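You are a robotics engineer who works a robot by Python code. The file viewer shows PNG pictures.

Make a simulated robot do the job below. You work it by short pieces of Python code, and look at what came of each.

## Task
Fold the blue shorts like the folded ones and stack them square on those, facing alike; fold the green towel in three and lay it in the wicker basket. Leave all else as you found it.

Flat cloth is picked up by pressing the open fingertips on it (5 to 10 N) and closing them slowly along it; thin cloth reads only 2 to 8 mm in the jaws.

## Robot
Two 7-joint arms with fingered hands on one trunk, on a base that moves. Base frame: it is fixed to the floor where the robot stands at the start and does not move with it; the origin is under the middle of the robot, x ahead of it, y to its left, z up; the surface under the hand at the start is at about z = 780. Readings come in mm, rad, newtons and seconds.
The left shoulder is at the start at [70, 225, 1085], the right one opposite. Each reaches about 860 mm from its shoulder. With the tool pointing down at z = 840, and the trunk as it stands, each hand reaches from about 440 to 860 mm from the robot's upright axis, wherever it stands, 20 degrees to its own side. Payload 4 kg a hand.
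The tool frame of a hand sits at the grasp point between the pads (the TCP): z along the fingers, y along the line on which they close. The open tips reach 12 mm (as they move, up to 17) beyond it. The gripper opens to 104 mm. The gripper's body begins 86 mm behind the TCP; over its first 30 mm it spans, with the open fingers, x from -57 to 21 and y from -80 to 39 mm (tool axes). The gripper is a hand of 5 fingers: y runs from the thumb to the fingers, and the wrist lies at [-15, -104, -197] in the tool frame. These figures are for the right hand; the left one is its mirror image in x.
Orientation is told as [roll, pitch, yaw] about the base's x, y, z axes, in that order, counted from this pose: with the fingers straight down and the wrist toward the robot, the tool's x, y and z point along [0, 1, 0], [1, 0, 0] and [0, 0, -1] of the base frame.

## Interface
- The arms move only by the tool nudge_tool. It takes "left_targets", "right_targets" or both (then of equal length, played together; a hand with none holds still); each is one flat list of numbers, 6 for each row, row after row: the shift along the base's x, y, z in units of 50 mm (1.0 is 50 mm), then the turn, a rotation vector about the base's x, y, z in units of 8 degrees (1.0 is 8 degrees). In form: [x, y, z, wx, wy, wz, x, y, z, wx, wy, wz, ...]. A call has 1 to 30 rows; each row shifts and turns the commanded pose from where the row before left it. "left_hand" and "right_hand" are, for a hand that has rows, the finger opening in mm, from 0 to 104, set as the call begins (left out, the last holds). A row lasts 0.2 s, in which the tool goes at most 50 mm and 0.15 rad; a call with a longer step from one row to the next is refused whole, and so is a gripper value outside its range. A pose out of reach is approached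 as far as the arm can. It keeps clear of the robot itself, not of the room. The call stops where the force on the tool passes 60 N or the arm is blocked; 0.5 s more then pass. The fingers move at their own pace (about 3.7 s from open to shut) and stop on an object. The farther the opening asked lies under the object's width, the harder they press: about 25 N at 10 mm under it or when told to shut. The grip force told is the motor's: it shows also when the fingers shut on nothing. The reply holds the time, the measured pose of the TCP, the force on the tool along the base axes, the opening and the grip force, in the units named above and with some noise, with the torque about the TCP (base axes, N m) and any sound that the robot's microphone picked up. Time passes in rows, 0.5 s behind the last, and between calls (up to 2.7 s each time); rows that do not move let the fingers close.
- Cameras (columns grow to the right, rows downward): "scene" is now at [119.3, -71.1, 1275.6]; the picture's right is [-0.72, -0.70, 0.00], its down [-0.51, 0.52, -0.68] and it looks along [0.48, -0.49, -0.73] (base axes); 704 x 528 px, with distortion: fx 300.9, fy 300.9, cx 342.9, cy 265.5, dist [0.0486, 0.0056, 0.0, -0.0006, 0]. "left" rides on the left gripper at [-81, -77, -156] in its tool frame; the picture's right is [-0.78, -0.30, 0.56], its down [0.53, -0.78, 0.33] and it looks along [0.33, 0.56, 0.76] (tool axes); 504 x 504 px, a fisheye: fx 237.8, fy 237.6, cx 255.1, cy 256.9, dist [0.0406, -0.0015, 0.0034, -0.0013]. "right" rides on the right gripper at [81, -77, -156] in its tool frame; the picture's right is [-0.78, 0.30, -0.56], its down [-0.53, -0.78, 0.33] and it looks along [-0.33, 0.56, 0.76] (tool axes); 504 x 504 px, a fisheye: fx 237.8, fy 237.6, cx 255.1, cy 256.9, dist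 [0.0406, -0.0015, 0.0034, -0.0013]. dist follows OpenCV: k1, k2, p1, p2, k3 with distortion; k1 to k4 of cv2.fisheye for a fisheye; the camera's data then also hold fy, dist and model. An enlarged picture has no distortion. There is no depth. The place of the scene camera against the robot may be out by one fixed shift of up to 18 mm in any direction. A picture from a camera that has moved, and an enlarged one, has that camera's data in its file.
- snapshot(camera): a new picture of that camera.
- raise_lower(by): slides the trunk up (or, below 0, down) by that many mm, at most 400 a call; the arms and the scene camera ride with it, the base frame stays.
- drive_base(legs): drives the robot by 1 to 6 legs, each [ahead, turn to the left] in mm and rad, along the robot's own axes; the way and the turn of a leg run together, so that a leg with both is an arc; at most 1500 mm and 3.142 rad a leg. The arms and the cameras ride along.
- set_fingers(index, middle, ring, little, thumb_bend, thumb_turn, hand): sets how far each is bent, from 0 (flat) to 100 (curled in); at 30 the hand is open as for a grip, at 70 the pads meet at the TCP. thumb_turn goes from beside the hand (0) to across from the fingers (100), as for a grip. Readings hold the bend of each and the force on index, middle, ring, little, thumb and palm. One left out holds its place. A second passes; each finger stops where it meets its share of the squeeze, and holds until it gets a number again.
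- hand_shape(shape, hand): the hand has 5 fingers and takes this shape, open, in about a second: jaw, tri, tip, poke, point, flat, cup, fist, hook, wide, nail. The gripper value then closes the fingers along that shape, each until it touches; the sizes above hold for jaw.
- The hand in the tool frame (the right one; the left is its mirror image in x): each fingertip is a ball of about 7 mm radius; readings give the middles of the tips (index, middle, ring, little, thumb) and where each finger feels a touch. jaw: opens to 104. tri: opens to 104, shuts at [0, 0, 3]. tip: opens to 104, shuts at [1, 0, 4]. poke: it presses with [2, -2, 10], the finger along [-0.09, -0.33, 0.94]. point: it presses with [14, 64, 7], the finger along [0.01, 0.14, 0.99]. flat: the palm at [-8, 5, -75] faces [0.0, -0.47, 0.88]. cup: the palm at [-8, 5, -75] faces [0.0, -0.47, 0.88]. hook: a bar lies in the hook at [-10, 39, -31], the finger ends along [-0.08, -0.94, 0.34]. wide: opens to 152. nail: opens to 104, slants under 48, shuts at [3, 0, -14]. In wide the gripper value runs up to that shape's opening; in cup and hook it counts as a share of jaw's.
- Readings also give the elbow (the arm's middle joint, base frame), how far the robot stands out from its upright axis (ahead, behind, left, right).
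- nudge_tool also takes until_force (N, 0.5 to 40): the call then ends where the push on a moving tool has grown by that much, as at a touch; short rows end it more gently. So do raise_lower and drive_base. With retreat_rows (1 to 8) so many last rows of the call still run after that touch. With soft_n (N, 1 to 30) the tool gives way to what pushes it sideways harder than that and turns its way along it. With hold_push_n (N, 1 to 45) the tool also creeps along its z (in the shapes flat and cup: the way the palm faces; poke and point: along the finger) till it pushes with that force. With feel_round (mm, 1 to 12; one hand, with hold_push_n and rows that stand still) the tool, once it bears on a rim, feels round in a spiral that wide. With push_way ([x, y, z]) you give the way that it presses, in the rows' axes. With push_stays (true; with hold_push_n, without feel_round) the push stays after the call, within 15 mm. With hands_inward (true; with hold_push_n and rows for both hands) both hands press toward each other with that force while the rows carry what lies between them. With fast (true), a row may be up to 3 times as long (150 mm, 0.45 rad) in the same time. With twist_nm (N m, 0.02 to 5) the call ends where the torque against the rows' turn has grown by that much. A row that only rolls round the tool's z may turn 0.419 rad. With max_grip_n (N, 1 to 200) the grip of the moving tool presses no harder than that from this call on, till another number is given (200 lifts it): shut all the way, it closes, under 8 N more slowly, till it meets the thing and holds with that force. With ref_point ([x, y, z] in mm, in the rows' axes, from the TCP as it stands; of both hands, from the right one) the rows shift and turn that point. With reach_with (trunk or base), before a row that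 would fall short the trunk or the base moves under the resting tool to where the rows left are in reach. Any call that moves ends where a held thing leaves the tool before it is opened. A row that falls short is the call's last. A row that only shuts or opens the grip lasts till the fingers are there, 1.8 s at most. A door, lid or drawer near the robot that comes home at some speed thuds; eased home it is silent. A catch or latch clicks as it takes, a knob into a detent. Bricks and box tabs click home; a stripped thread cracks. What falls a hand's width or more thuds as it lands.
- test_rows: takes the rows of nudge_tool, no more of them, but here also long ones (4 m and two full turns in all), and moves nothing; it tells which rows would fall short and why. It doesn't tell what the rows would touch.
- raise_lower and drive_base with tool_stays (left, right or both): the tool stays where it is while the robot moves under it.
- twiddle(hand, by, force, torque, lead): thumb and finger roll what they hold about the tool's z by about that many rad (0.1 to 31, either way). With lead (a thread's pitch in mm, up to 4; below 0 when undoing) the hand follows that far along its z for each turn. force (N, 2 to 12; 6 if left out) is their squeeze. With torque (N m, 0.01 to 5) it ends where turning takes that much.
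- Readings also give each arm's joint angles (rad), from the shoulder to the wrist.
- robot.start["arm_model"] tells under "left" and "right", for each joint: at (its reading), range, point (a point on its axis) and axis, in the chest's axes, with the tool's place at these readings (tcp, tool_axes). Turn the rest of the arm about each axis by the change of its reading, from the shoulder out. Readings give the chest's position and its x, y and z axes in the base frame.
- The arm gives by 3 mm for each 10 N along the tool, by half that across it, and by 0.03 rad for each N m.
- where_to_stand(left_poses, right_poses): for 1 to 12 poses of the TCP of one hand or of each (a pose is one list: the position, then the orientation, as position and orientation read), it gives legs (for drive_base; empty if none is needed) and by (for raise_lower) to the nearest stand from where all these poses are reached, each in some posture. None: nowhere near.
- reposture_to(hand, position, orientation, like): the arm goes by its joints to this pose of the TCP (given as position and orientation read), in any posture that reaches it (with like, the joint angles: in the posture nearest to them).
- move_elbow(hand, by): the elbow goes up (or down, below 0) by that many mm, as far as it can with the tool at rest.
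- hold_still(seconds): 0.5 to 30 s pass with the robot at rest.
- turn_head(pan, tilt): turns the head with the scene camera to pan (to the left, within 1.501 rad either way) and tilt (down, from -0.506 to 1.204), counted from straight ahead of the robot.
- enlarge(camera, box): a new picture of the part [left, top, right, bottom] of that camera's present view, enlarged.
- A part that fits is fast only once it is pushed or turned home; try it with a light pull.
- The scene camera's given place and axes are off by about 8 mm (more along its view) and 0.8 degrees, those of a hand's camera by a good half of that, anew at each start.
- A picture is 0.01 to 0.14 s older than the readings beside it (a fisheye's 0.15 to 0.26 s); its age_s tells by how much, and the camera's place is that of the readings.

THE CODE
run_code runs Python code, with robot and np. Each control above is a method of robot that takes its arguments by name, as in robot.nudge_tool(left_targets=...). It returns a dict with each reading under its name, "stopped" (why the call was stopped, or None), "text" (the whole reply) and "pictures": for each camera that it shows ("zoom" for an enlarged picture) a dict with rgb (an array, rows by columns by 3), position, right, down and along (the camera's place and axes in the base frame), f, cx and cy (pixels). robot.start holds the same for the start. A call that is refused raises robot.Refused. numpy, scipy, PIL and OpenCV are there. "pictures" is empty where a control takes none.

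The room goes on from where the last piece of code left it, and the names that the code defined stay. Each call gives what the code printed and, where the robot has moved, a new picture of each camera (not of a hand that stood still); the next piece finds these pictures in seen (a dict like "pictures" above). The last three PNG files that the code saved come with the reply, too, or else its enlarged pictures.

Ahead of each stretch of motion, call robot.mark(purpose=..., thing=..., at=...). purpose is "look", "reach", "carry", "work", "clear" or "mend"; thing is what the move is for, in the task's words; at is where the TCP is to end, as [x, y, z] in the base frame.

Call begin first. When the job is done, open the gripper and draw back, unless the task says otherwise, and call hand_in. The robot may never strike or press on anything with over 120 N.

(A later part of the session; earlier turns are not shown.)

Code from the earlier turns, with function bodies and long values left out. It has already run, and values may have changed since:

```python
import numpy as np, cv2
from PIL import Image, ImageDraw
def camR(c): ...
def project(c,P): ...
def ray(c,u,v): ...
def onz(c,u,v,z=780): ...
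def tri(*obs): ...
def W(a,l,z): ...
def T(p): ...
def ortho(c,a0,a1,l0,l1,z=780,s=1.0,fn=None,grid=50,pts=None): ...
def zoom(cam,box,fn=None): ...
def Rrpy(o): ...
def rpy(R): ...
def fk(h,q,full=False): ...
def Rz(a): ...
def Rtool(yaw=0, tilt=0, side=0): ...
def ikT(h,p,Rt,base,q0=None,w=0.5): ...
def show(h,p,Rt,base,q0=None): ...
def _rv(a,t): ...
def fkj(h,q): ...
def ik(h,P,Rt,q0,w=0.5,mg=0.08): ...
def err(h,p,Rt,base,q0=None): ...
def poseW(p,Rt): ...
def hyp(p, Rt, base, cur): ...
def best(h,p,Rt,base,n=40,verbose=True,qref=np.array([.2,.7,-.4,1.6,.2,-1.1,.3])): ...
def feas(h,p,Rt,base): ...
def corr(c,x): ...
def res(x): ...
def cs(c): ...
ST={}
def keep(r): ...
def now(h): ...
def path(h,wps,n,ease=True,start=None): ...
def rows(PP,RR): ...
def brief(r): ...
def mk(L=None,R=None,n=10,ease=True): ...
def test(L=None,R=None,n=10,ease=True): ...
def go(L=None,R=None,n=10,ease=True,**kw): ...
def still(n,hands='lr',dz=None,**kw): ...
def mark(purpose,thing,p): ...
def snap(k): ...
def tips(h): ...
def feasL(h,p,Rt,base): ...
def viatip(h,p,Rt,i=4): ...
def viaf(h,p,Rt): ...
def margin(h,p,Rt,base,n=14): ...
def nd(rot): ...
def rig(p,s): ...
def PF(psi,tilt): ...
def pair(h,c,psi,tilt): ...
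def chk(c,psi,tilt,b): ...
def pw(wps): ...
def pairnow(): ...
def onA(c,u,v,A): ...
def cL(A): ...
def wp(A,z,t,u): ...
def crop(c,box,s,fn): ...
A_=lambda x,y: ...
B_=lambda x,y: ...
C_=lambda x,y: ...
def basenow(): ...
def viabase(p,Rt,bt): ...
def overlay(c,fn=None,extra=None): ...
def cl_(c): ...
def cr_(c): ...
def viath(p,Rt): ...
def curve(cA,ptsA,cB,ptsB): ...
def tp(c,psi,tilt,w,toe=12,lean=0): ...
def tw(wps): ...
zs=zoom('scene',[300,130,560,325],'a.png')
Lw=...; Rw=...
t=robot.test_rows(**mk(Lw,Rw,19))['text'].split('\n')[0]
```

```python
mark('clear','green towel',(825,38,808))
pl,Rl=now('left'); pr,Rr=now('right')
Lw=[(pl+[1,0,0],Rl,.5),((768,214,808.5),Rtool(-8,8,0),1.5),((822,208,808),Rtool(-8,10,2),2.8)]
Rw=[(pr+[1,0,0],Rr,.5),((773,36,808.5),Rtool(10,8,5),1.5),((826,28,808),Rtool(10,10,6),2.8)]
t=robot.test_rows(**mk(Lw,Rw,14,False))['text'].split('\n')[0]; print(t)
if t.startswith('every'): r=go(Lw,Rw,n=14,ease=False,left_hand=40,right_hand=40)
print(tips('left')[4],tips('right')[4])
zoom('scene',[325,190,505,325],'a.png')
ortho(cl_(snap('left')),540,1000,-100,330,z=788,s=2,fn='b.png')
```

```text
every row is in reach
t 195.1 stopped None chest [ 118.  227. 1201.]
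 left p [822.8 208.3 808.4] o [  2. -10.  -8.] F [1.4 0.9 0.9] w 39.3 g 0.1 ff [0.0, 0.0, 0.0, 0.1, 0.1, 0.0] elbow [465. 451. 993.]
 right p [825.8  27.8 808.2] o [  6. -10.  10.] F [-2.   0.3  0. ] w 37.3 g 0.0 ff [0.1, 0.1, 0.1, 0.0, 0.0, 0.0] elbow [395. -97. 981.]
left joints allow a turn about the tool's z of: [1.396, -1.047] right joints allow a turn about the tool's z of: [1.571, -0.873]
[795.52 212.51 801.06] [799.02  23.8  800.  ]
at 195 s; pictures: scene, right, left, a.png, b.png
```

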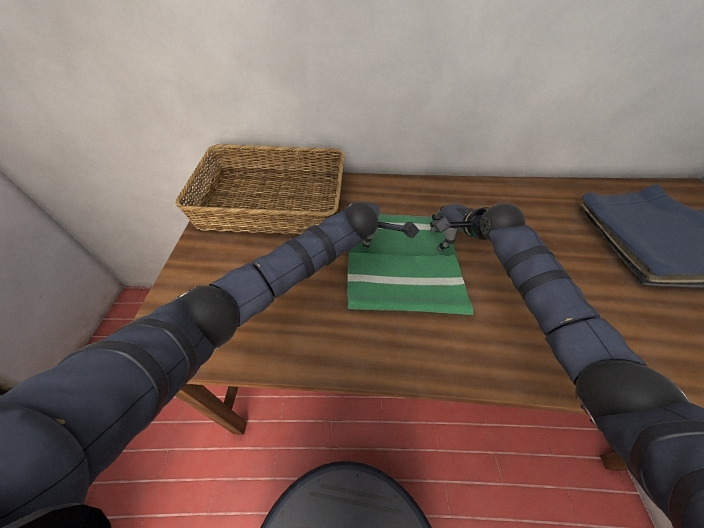

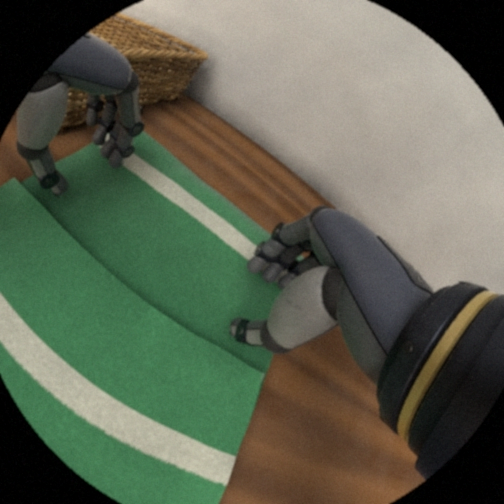

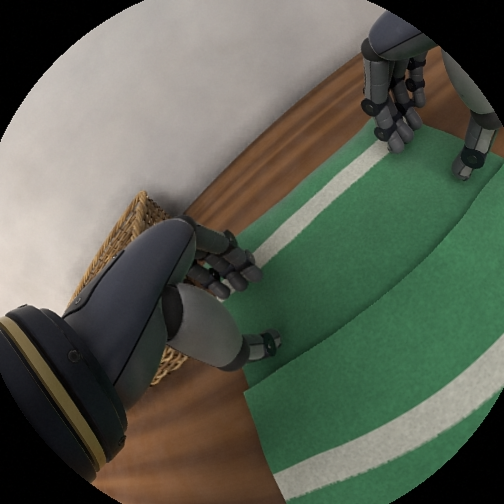

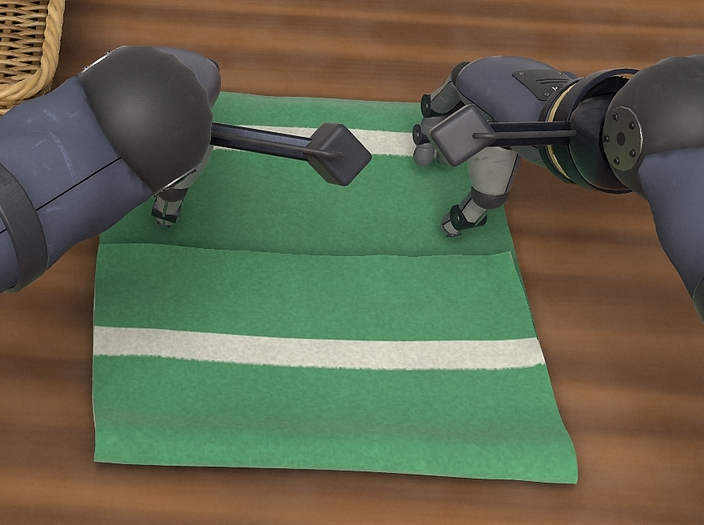

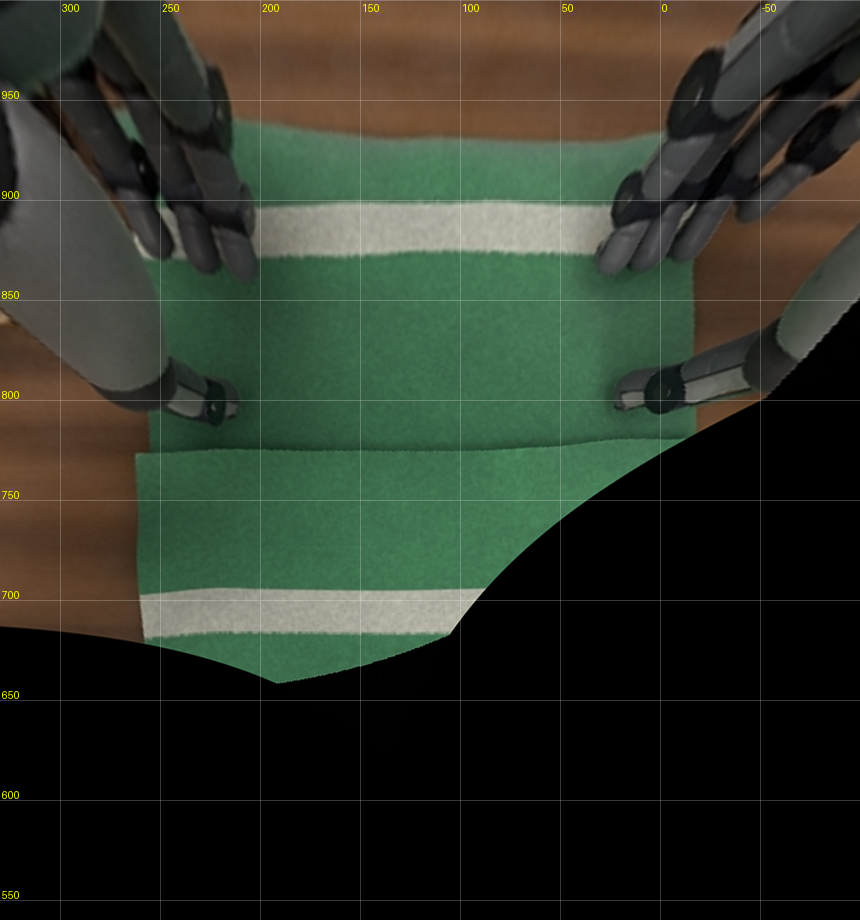

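```python
mark('reach','green towel',(895,17,795))
r=keep(robot.drive_base(legs=[[68,0]])); brief(r)
RL=Rtool(-6,1.5,3); RR=Rtool(8,1.5,6)
Lw=[((901,217,804),RL)]; Rw=[((895,16,804),RR)]
t=robot.test_rows(**mk(Lw,Rw,4))['text'].split('\n')[0]; print(t)
if t.startswith('every'): r=go(Lw,Rw,n=4,left_hand=48,right_hand=48)
tt=np.vstack([tips('left'),tips('right')]); print(tt)
ortho(cl_(snap('left')),760,1000,-60,330,z=785,s=2.4,fn='a.png',pts=tt)
ortho(cr_(snap('right')),760,1000,-60,330,z=785,s=2.4,fn='b.png',pts=tt)
```

```text
t 196.7 stopped None chest [ 185.  220. 1201.]
 left p [890.8 202.2 808.1] o [  2. -10.  -8.] F [2.2 0.5 0.7] w 39.3 g 0.1 ff [0.0, 0.0, 0.0, 0.1, 0.1, 0.0] elbow [532. 445. 993.]
 right p [894.1  21.8 807.9] o [  6. -10.  10.] F [ 0.1 -0.6  1.9] w 40.9 g 0.0 ff [0.0, 0.1, 0.0, 0.0, 0.0, 0.0] elbow [ 462. -103.  980.]

every row is in reach
t 197.9 stopped None chest [ 185.  220. 1201.]
 left p [900.3 217.  804.5] o [ 3. -1. -6.] F [1.3 0.2 0.8] w 45.8 g 0.1 ff [0.0, 0.0, 0.0, 0.0, 0.0, 0.0] elbow [ 549.  427. 1015.]
 right p [894.5  16.8 804.2] o [ 6. -2.  8.] F [-0.6  0.5  1.1] w 47.8 g 0.1 ff [0.0, 0.0, 0.0, 0.1, 0.1, 0.0] elbow [ 485.  -91. 1001.]
left joints allow a turn about the tool's z of: [1.047, -0.698] right joints allow a turn about the tool's z of: [1.222, -0.698]
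[[929.79 208.04 802.09]
 [932.1  224.57 802.86]
 [934.99 240.68 806.63]
 [937.61 255.63 819.74]
 [867.75 220.93 800.66]
 [924.69  26.87 802.08]
 [927.52  10.55 799.83]
 [930.09  -5.62 802.52]
 [933.6  -21.38 812.92]
 [862.46  12.94 799.44]]
at 198 s; pictures: scene, right, left, a.png, b.png
```

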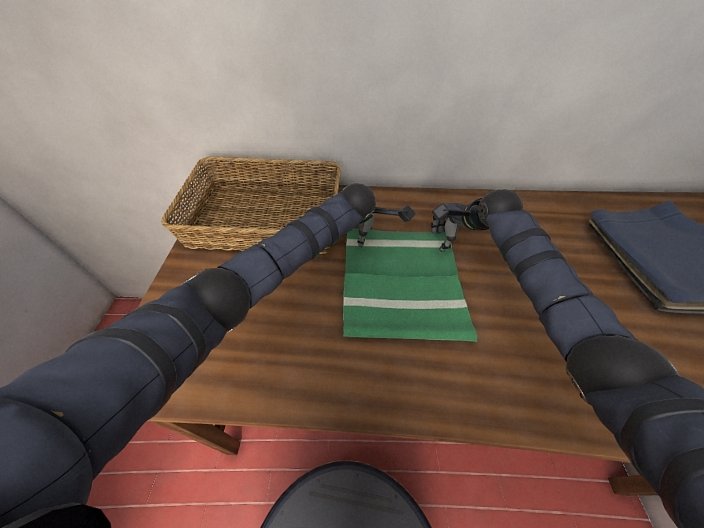

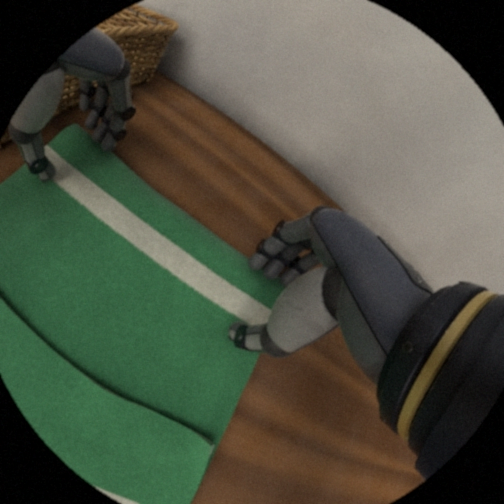

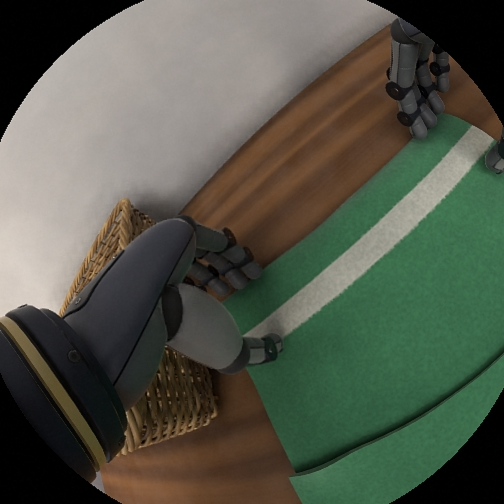

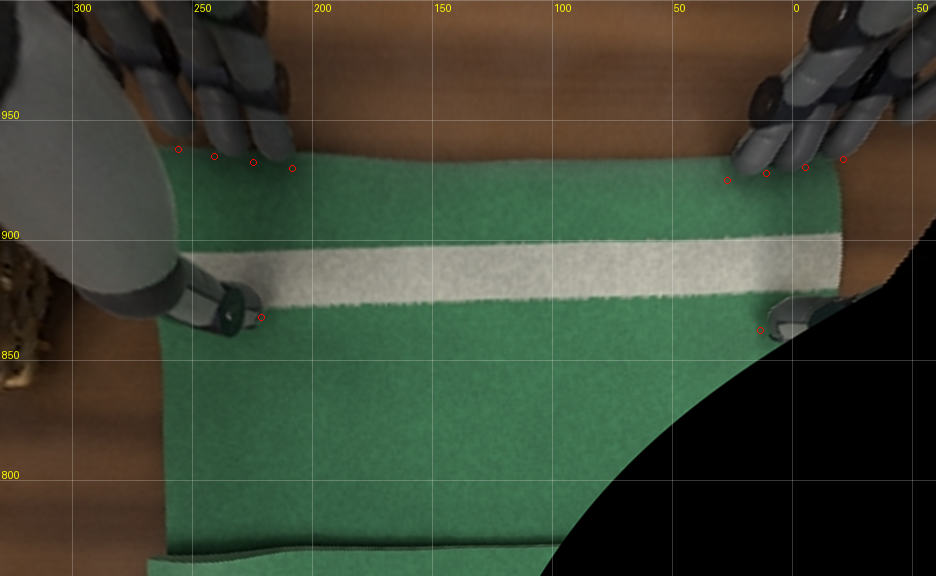

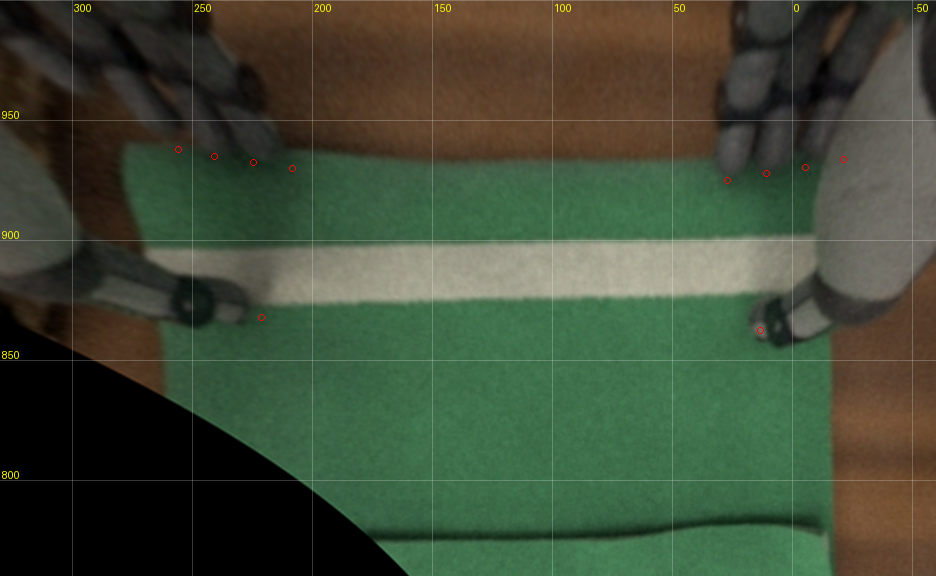

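```python
r=still(7,dz=[-3,-3],hold_push_n=7)
if r['stopped'] is None and abs(r['left_position'][2]-795)<3 and abs(r['right_position'][2]-795)<3:
    r=still(12,hold_push_n=7,left_hand=0,right_hand=0,max_grip_n=16)
    print(r['left_fingertips'],r['right_fingertips'])
zl=zoom('left',[170,200,370,400],'a.png'); zr=zoom('right',[150,200,350,400],'b.png')
ortho(cs(snap('scene')),540,1000,-100,330,z=787,s=2,fn='c.png')
```

```text
t 199.8 stopped None chest [ 184.  220. 1201.]
 left p [899.9 216.4 795. ] o [ 3. -2. -6.] F [2.2 0.4 5. ] w 48.3 g 0.1 ff [0.0, 0.1, 0.1, 0.0, 0.0, 0.0] elbow [ 548.  423. 1013.]
 right p [895.   16.4 797.1] o [ 6. -2.  8.] F [-3.2  1.   6. ] w 48.3 g 0.0 ff [0.0, 0.1, 0.0, 0.0, 0.1, 0.0] elbow [ 485.  -88. 1000.]
left joints allow a turn about the tool's z of: [1.047, -0.698] right joints allow a turn about the tool's z of: [1.222, -0.524]
t 204.7 stopped None chest [ 184.  221. 1201.]
 left p [900.3 215.9 796.5] o [ 3. -2. -6.] F [ 3.1 -0.8  7. ] w 0.0 g 16.1 ff [0.0, 0.1, 0.0, 0.0, 0.0, 0.0] elbow [ 548.  423. 1013.]
 right p [895.   17.7 798. ] o [ 6. -2.  8.] F [0.6 2.5 7.4] w 0.0 g 15.9 ff [0.1, 0.1, 0.0, 0.1, 0.1, 0.0] elbow [ 485.  -88. 1000.]
left joints allow a turn about the tool's z of: [1.047, -0.698] right joints allow a turn about the tool's z of: [1.222, -0.524]
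[[-6.8, -1.3, 2.6], [10.6, 3.0, 3.5], [27.3, 1.0, -0.3], [42.6, 1.5, -11.5], [-0.8, -19.9, 3.9]] [[7.0, 3.8, 4.6], [-10.8, 8.8, 3.3], [-26.4, 1.6, 0.8], [-43.1, 2.1, -12.0], [1.3, -12.9, 3.7]]
at 205 s; pictures: scene, right, left, a.png, b.png, c.png
```

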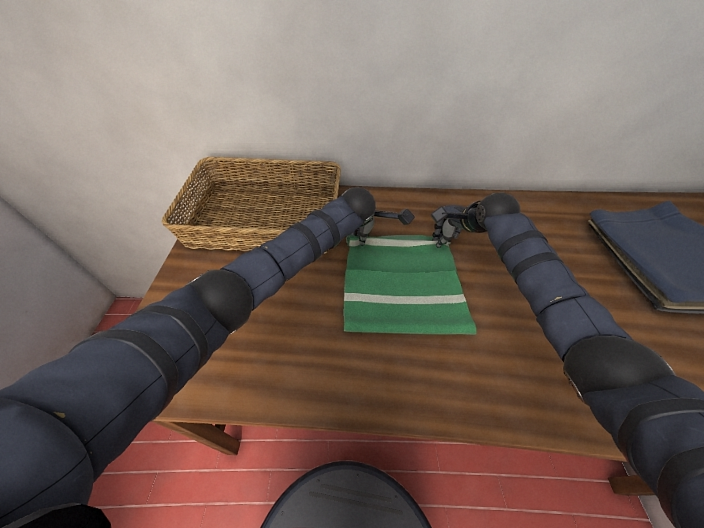

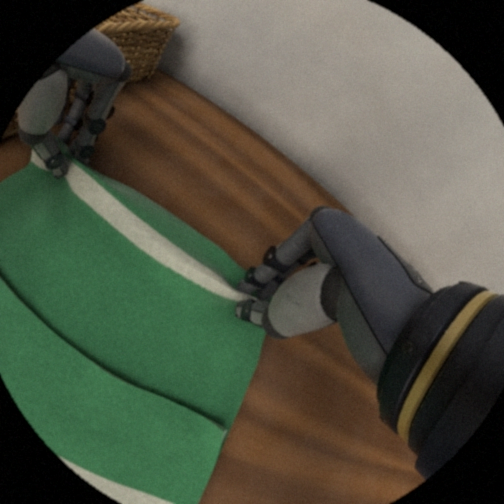

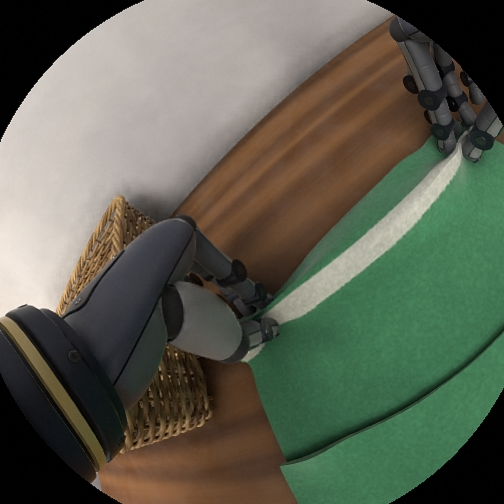

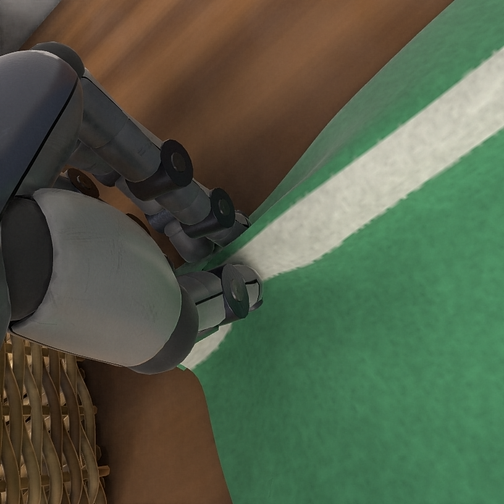

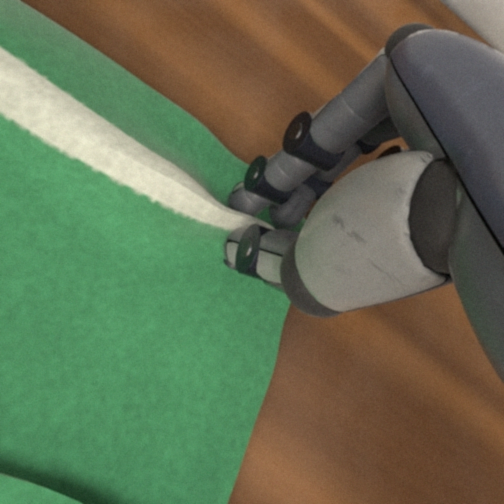

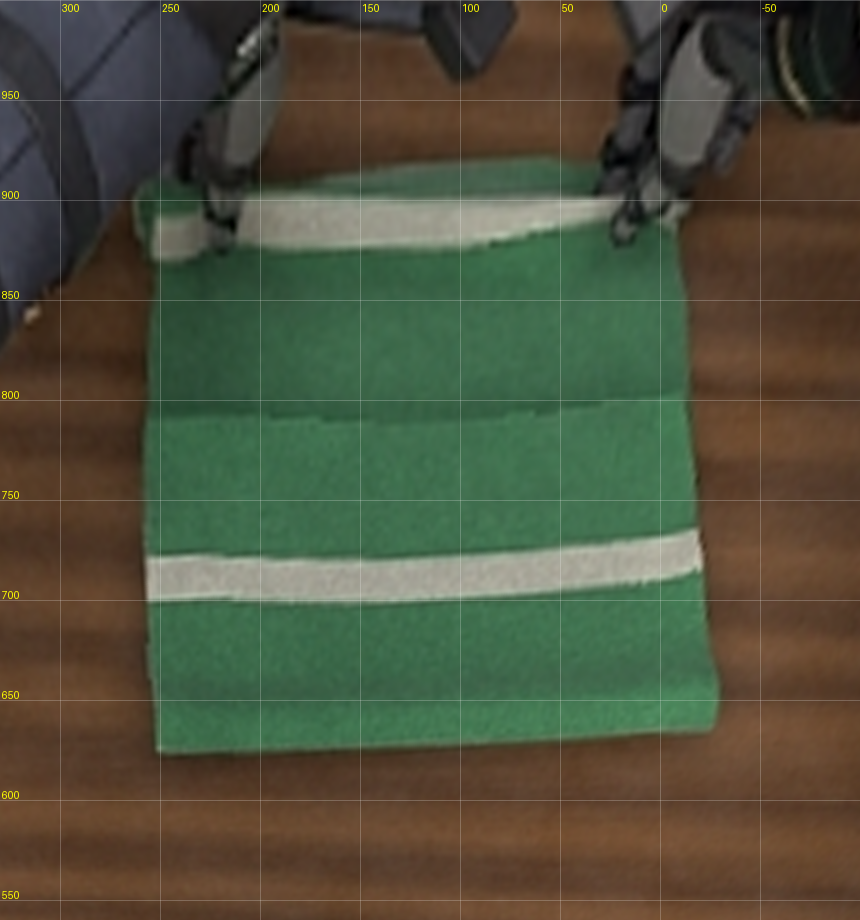

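```python
mark('work','green towel',(749,10,813))
def two(A,z,t,u,f): return ((A-4*f,216-4*f,z),Rtool(-5,t,3-5*f),u),((A+6*f-3*(1-f),17.5-5*f,z),Rtool(9,t,6),u)
w=[two(884,832,3,1,.15),two(845,863,5,2.2,.4),two(798,870,6,3.3,.65),two(763,846,6,4.3,.9),two(742,814,6,5.2,1)]
Lw=[a for a,b in w]; Rw=[b for a,b in w]
t=robot.test_rows(**mk(Lw,Rw,17))['text'].split('\n')[0]; print(t)
if t.startswith('every'): r=go(Lw,Rw,n=17)
zoom('scene',[320,230,500,365],'a.png')
ortho(cl_(snap('left')),560,900,-100,330,z=794,s=2,fn='b.png')
ortho(cr_(snap('right')),560,900,-100,330,z=794,s=2,fn='c.png')
```

```text
every row is in reach
t 208.6 stopped None chest [ 185.  220. 1200.]
 left p [738.8 213.1 810.7] o [-2. -6. -5.] F [ 2.9 -2.6  3.2] w 0.0 g 15.6 ff [0.1, 0.0, 0.1, 0.0, 0.0, 0.0] elbow [467. 511. 941.]
 right p [747.4  12.6 811.4] o [ 6. -6.  9.] F [-2.1  2.8  4.3] w 0.0 g 15.4 ff [0.0, 0.0, 0.0, 0.0, 0.0, 0.1] elbow [ 354. -168.  936.]
left joints allow a turn about the tool's z of: [3.84, -1.222] right joints allow a turn about the tool's z of: [2.094, -3.142]
at 209 s; pictures: scene, right, left, a.png, b.png, c.png
```

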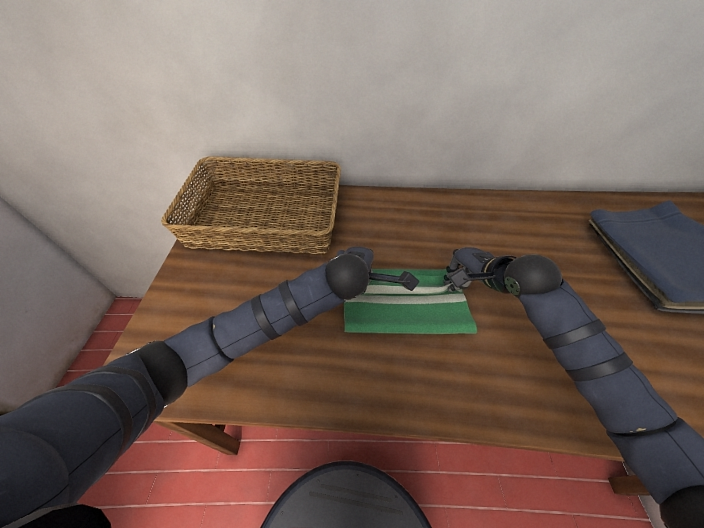

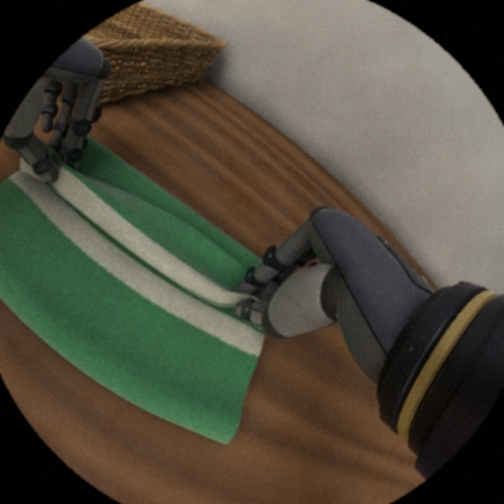

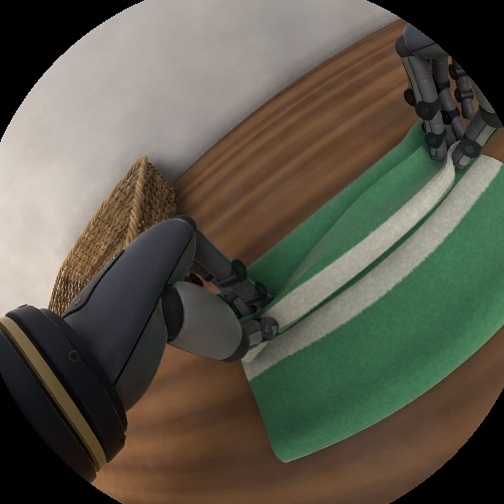

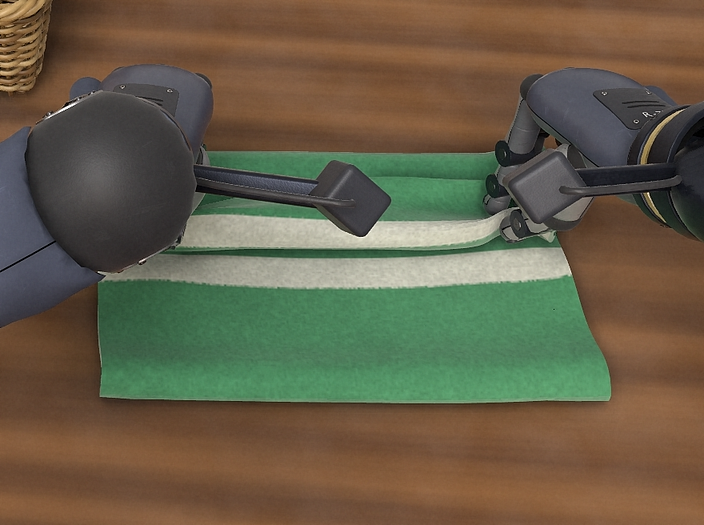

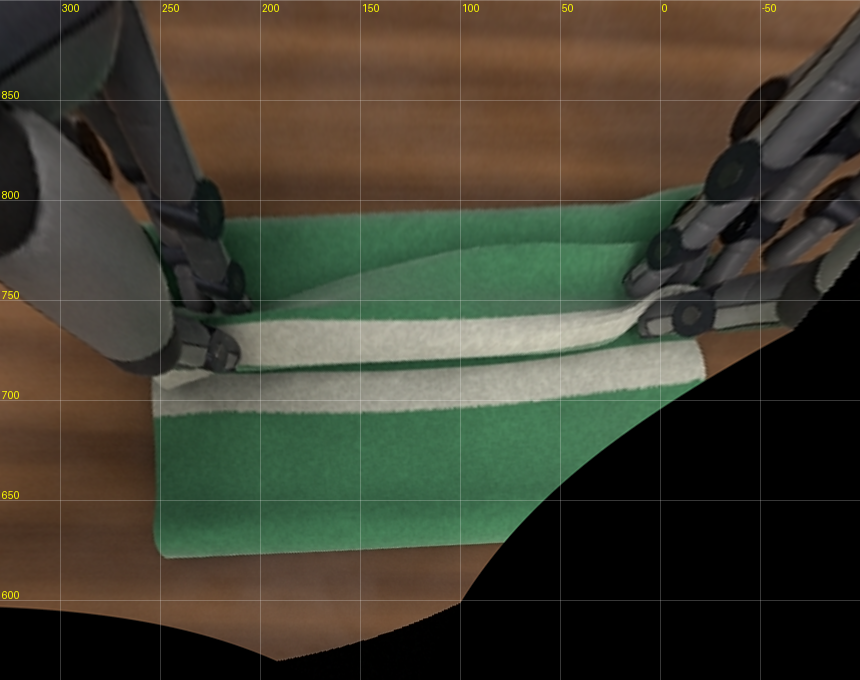

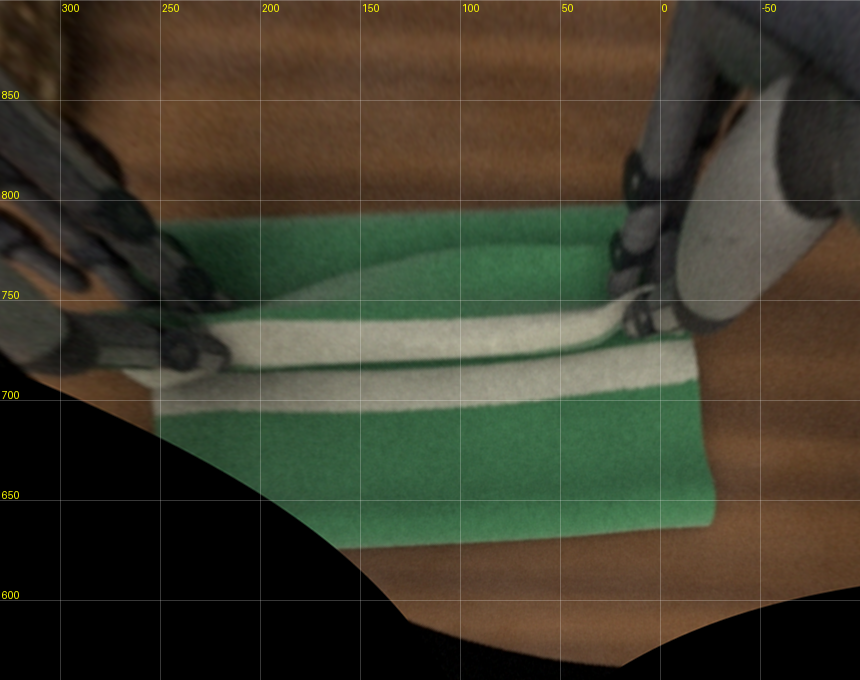

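```python
mark('clear','green towel',(735,12,822))
pl,Rl=now('left'); pr,Rr=now('right')
Lw=[(pl+[-2,0,6],Rl,.5),(pl+[-6,0,10],Rtool(-5,0,-2),1.8)]; Rw=[(pr+[-2,0,6],Rr,.5),(pr+[-4,0,10],Rtool(9,0,6),1.8)]
r=go(Lw,Rw,n=10,ease=False,left_hand=56,right_hand=56)
tt=np.vstack([tips('left'),tips('right')]); print(tt)
zs=zoom('scene',[320,230,500,365],'a.png')
zl=zoom('left',[190,90,504,404],'b.png'); zr=zoom('right',[0,90,314,404],'c.png')
```

```text
t 211.0 stopped None chest [ 185.  220. 1200.]
 left p [732.1 213.7 818.8] o [-2.  0. -5.] F [-0.5 -0.3  1.1] w 55.9 g 0.0 ff [0.0, 0.0, 0.1, 0.0, 0.0, 0.0] elbow [479. 507. 948.]
 right p [743.3  11.7 818.9] o [ 6. -0.  9.] F [-0.7  1.  -0.8] w 56.6 g 0.0 ff [0.0, 0.0, 0.0, 0.0, 0.1, 0.0] elbow [ 371. -167.  943.]
left joints allow a turn about the tool's z of: [3.491, -1.047] right joints allow a turn about the tool's z of: [1.745, -2.443]
[[765.98 204.93 814.62]
 [768.21 221.88 813.75]
 [770.42 238.39 817.8 ]
 [774.15 253.32 829.1 ]
 [695.89 216.19 816.1 ]
 [777.72  23.17 815.79]
 [779.35   6.18 813.39]
 [782.33 -10.45 816.14]
 [786.41 -26.44 826.98]
 [707.54   6.54 815.05]]
at 211 s; pictures: scene, right, left, a.png, b.png, c.png
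```

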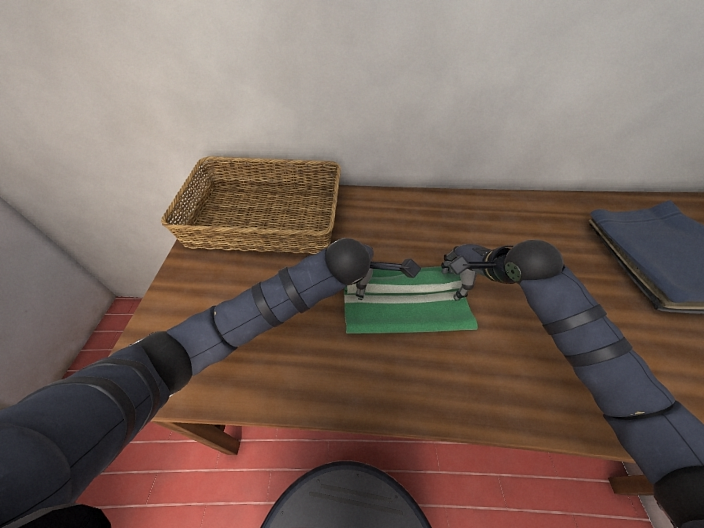

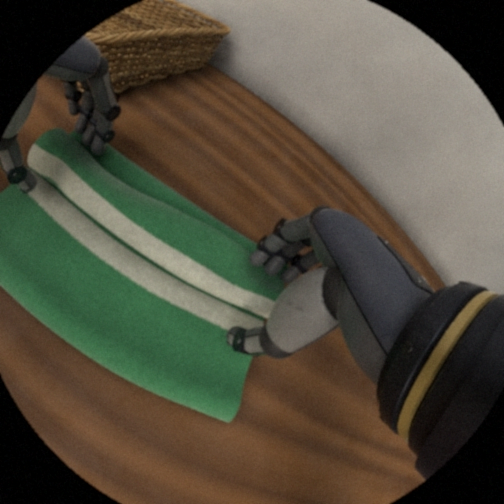

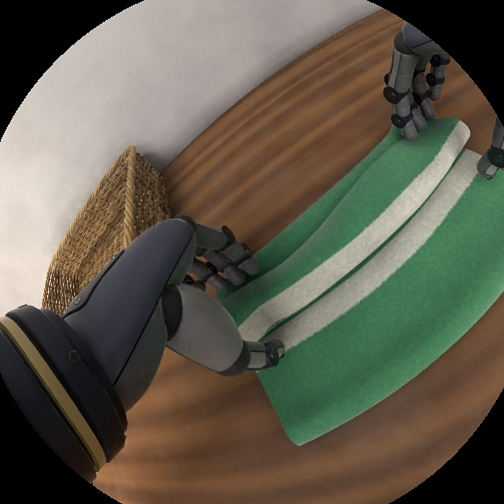

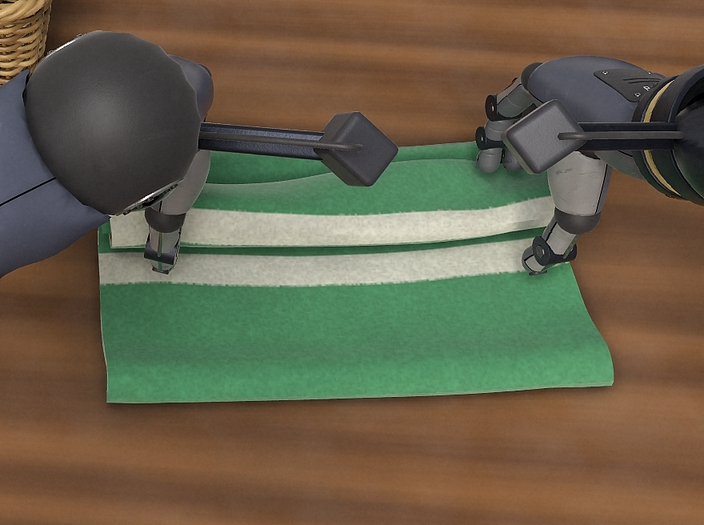

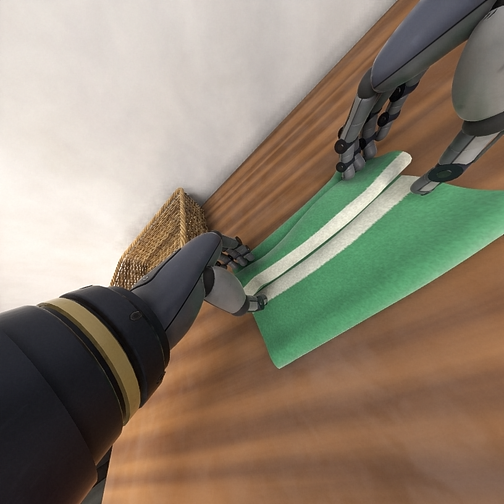

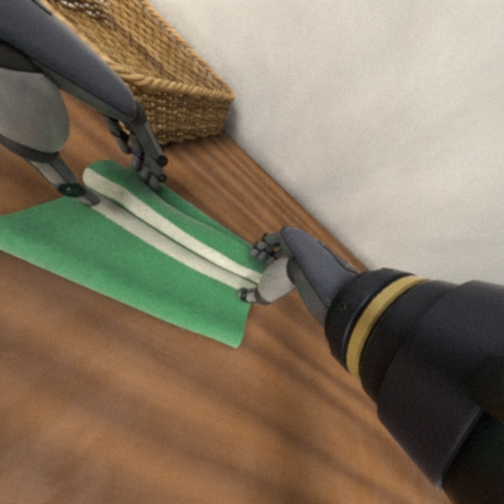

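```python
brief(ST['r'])
ss,sl,sr=cs(snap('scene')),cl_(snap('left')),cr_(snap('right'))
zl=zoom('left',[385,95,485,195],'a.png'); zr=zoom('right',[15,105,135,225],'b.png')
I=Image.new('RGB',(1720,900))
for k,(c,z) in enumerate([(sl,806),(sr,806)]):
    ortho(c,590,860,-100,330,z=z,s=2,fn='t.png',pts=tt); I.paste(Image.open('t.png'),(860*k,0))
ortho(cs(zoom('scene',[320,230,500,365])),660,840,-100,330,z=806,s=2,fn='t.png',pts=tt); I.paste(Image.open('t.png'),(0,540))
I.save('c.png')
import os; os.remove('t.png')
```

```text
t 211.0 stopped None chest [ 185.  220. 1200.]
 left p [732.1 213.7 818.8] o [-2.  0. -5.] F [-0.5 -0.3  1.1] w 55.9 g 0.0 ff [0.0, 0.0, 0.1, 0.0, 0.0, 0.0] elbow [479. 507. 948.]
 right p [743.3  11.7 818.9] o [ 6. -0.  9.] F [-0.7  1.  -0.8] w 56.6 g 0.0 ff [0.0, 0.0, 0.0, 0.0, 0.1, 0.0] elbow [ 371. -167.  943.]
left joints allow a turn about the tool's z of: [3.491, -1.047] right joints allow a turn about the tool's z of: [1.745, -2.443]
at 211 s; pictures: a.png, b.png, c.png
```

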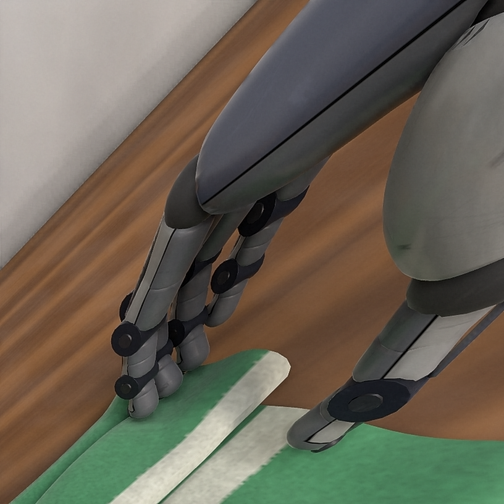

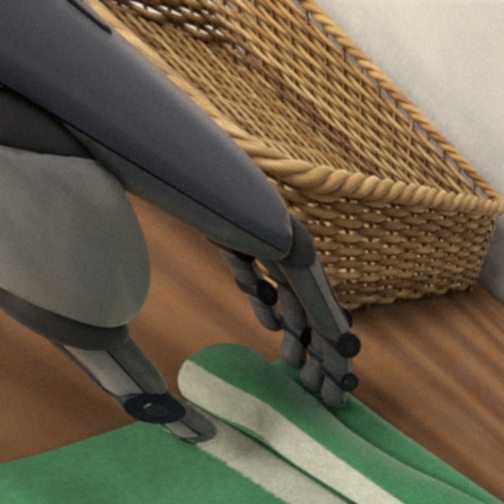

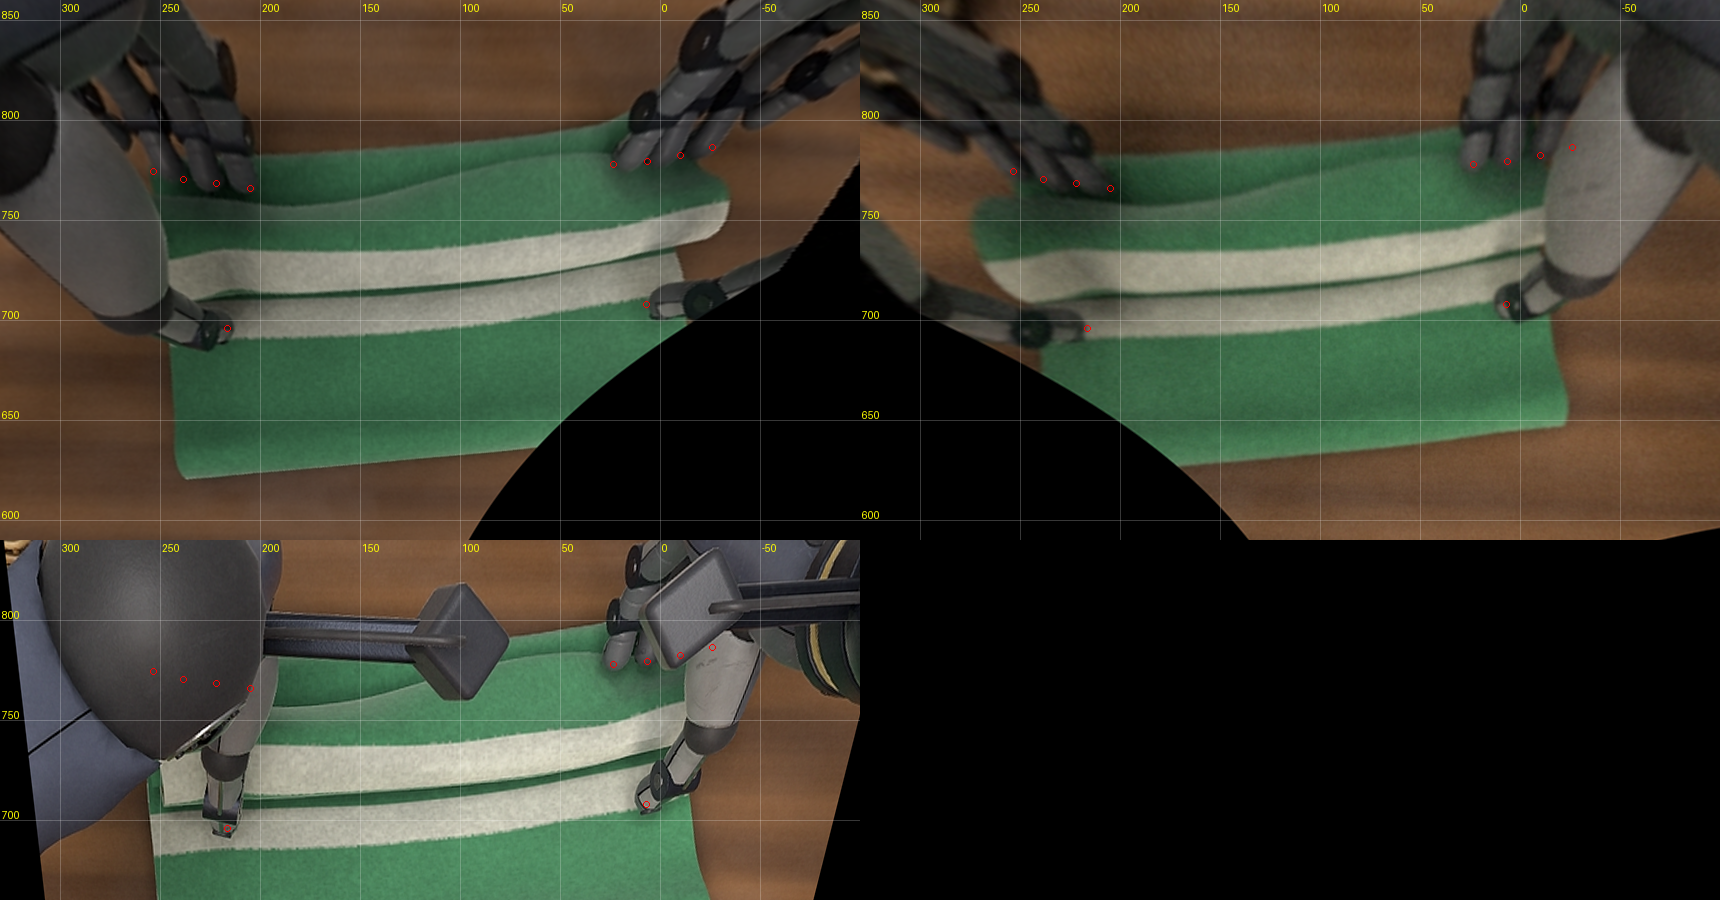

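```python
RL=Rtool(-3,-8,-2); RR=Rtool(8,-8,4)
fl=tips('left')[:2].mean(0); fr=tips('right')[:2].mean(0); dv=np.array([-.996,-.087,0])
def fz(p,s,z): q=p+dv*s; q[2]=z; return q
mark('mend','green towel',viaf('right',fz(fr,130,816),RR))
Lw=[(viaf('left',fz(fl,6,810),RL),RL,1),(viaf('left',fz(fl,50,810),RL),RL,3.5)]
Rw=[(viaf('right',fz(fr,6,811),RR),RR,1),(viaf('right',fz(fr,50,810),RR),RR,3.5)]
t=robot.test_rows(**mk(Lw,Rw,8,False))['text'].split('\n')[0]; print(t)
if t.startswith('every'): r=go(Lw,Rw,n=8,ease=False)
print(tips('left')[:2].mean(0),tips('right')[:2].mean(0))
zs=zoom('scene',[320,240,500,375],'a.png')
zl=zoom('left',[385,95,485,195],'b.png'); zr=zoom('right',[15,105,135,225],'c.png')
```

```text
every row is in reach
t 213.2 stopped None chest [ 186.  220. 1200.]
 left p [683.2 207.8 819.4] o [-2.  8. -3.] F [1.1 1.  2.3] w 56.1 g 0.0 ff [0.0, 0.0, 0.0, 0.1, 0.0, 0.0] elbow [470. 499. 940.]
 right p [694.4   8.4 819.9] o [4. 8. 8.] F [-1.6 -0.2  0.3] w 56.8 g 0.0 ff [0.1, 0.0, 0.0, 0.0, 0.1, 0.0] elbow [ 363. -176.  944.]
left joints allow a turn about the tool's z of: [3.84, -0.698] right joints allow a turn about the tool's z of: [1.396, -3.316]
[717.27 208.36 810.18] [728.33  10.39 810.42]
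at 213 s; pictures: scene, right, left, a.png, b.png, c.png
```

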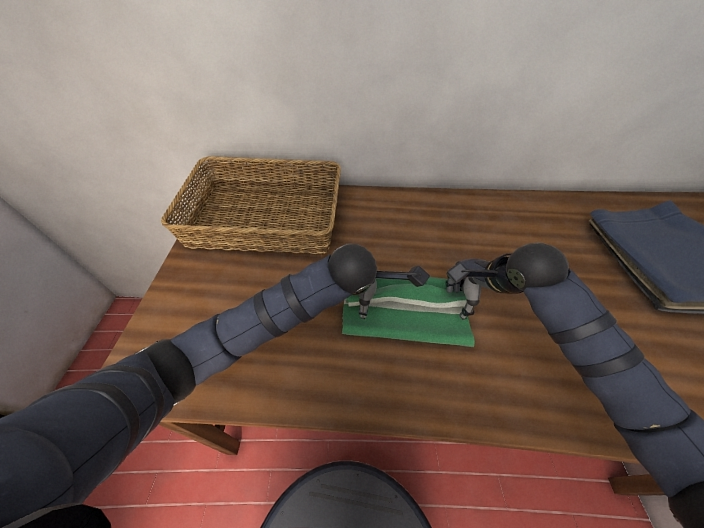

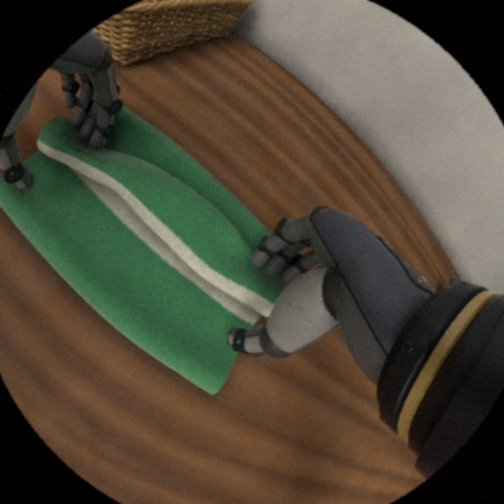

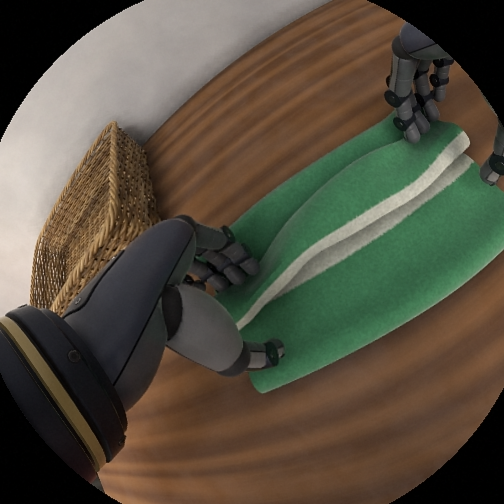

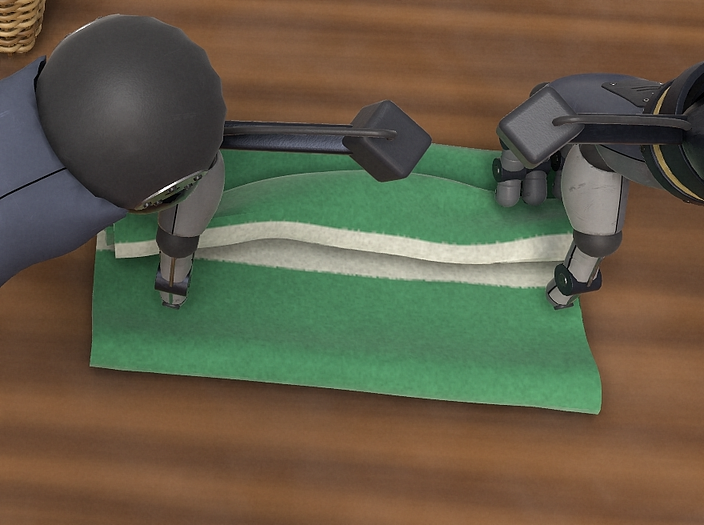

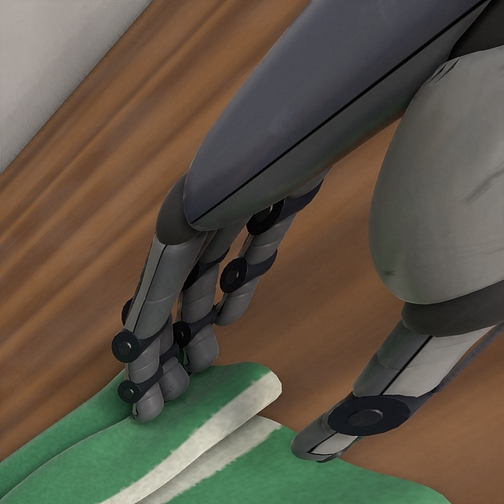

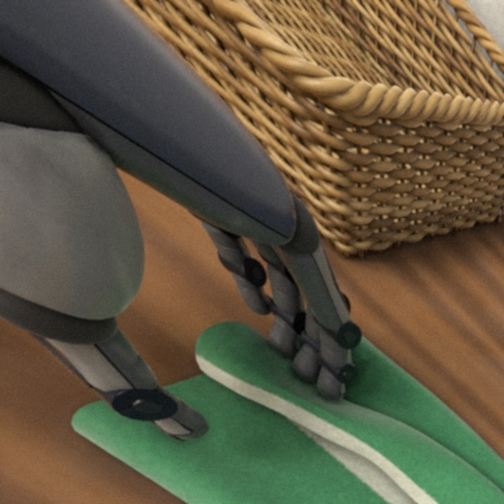

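```python
fl=tips('left')[:2].mean(0); fr=tips('right')[:2].mean(0); dv=np.array([-1.,0,0])
Lw=[(viaf('left',fz(fl,4,812),RL),RL,1),(viaf('left',fz(fl,38,813),RL),RL,3.5)]
Rw=[(viaf('right',fz(fr,1,817),RR),RR,1),(viaf('right',fz(fr,42,817),RR),RR,3.5)]
t=robot.test_rows(**mk(Lw,Rw,8,False))['text'].split('\n')[0]; print(t)
if t.startswith('every'): r=go(Lw,Rw,n=8,ease=False)
print(tips('left')[:2].mean(0),tips('right')[:2].mean(0))
zs=zoom('scene',[320,240,500,375],'a.png')
zl=zoom('left',[385,95,485,195],'b.png'); zr=zoom('right',[15,105,135,225],'c.png')
```

```text
every row is in reach
t 215.3 stopped None chest [ 185.  220. 1201.]
 left p [645.3 207.8 822.7] o [-2.  8. -3.] F [3.1 0.1 0.8] w 56.1 g 0.1 ff [0.0, 0.1, 0.1, 0.1, 0.1, 0.1] elbow [458. 506. 934.]
 right p [652.1   7.6 826.2] o [4. 8. 8.] F [-0.3 -0.1  0.6] w 57.0 g 0.1 ff [0.0, 0.0, 0.0, 0.0, 0.0, 0.0] elbow [ 331. -192.  942.]
left joints allow a turn about the tool's z of: [4.014, -0.524] right joints allow a turn about the tool's z of: [1.222, -3.491]
[679.32 208.91 813.51] [686.53   9.92 817.08]
at 215 s; pictures: scene, right, left, a.png, b.png, c.png
```

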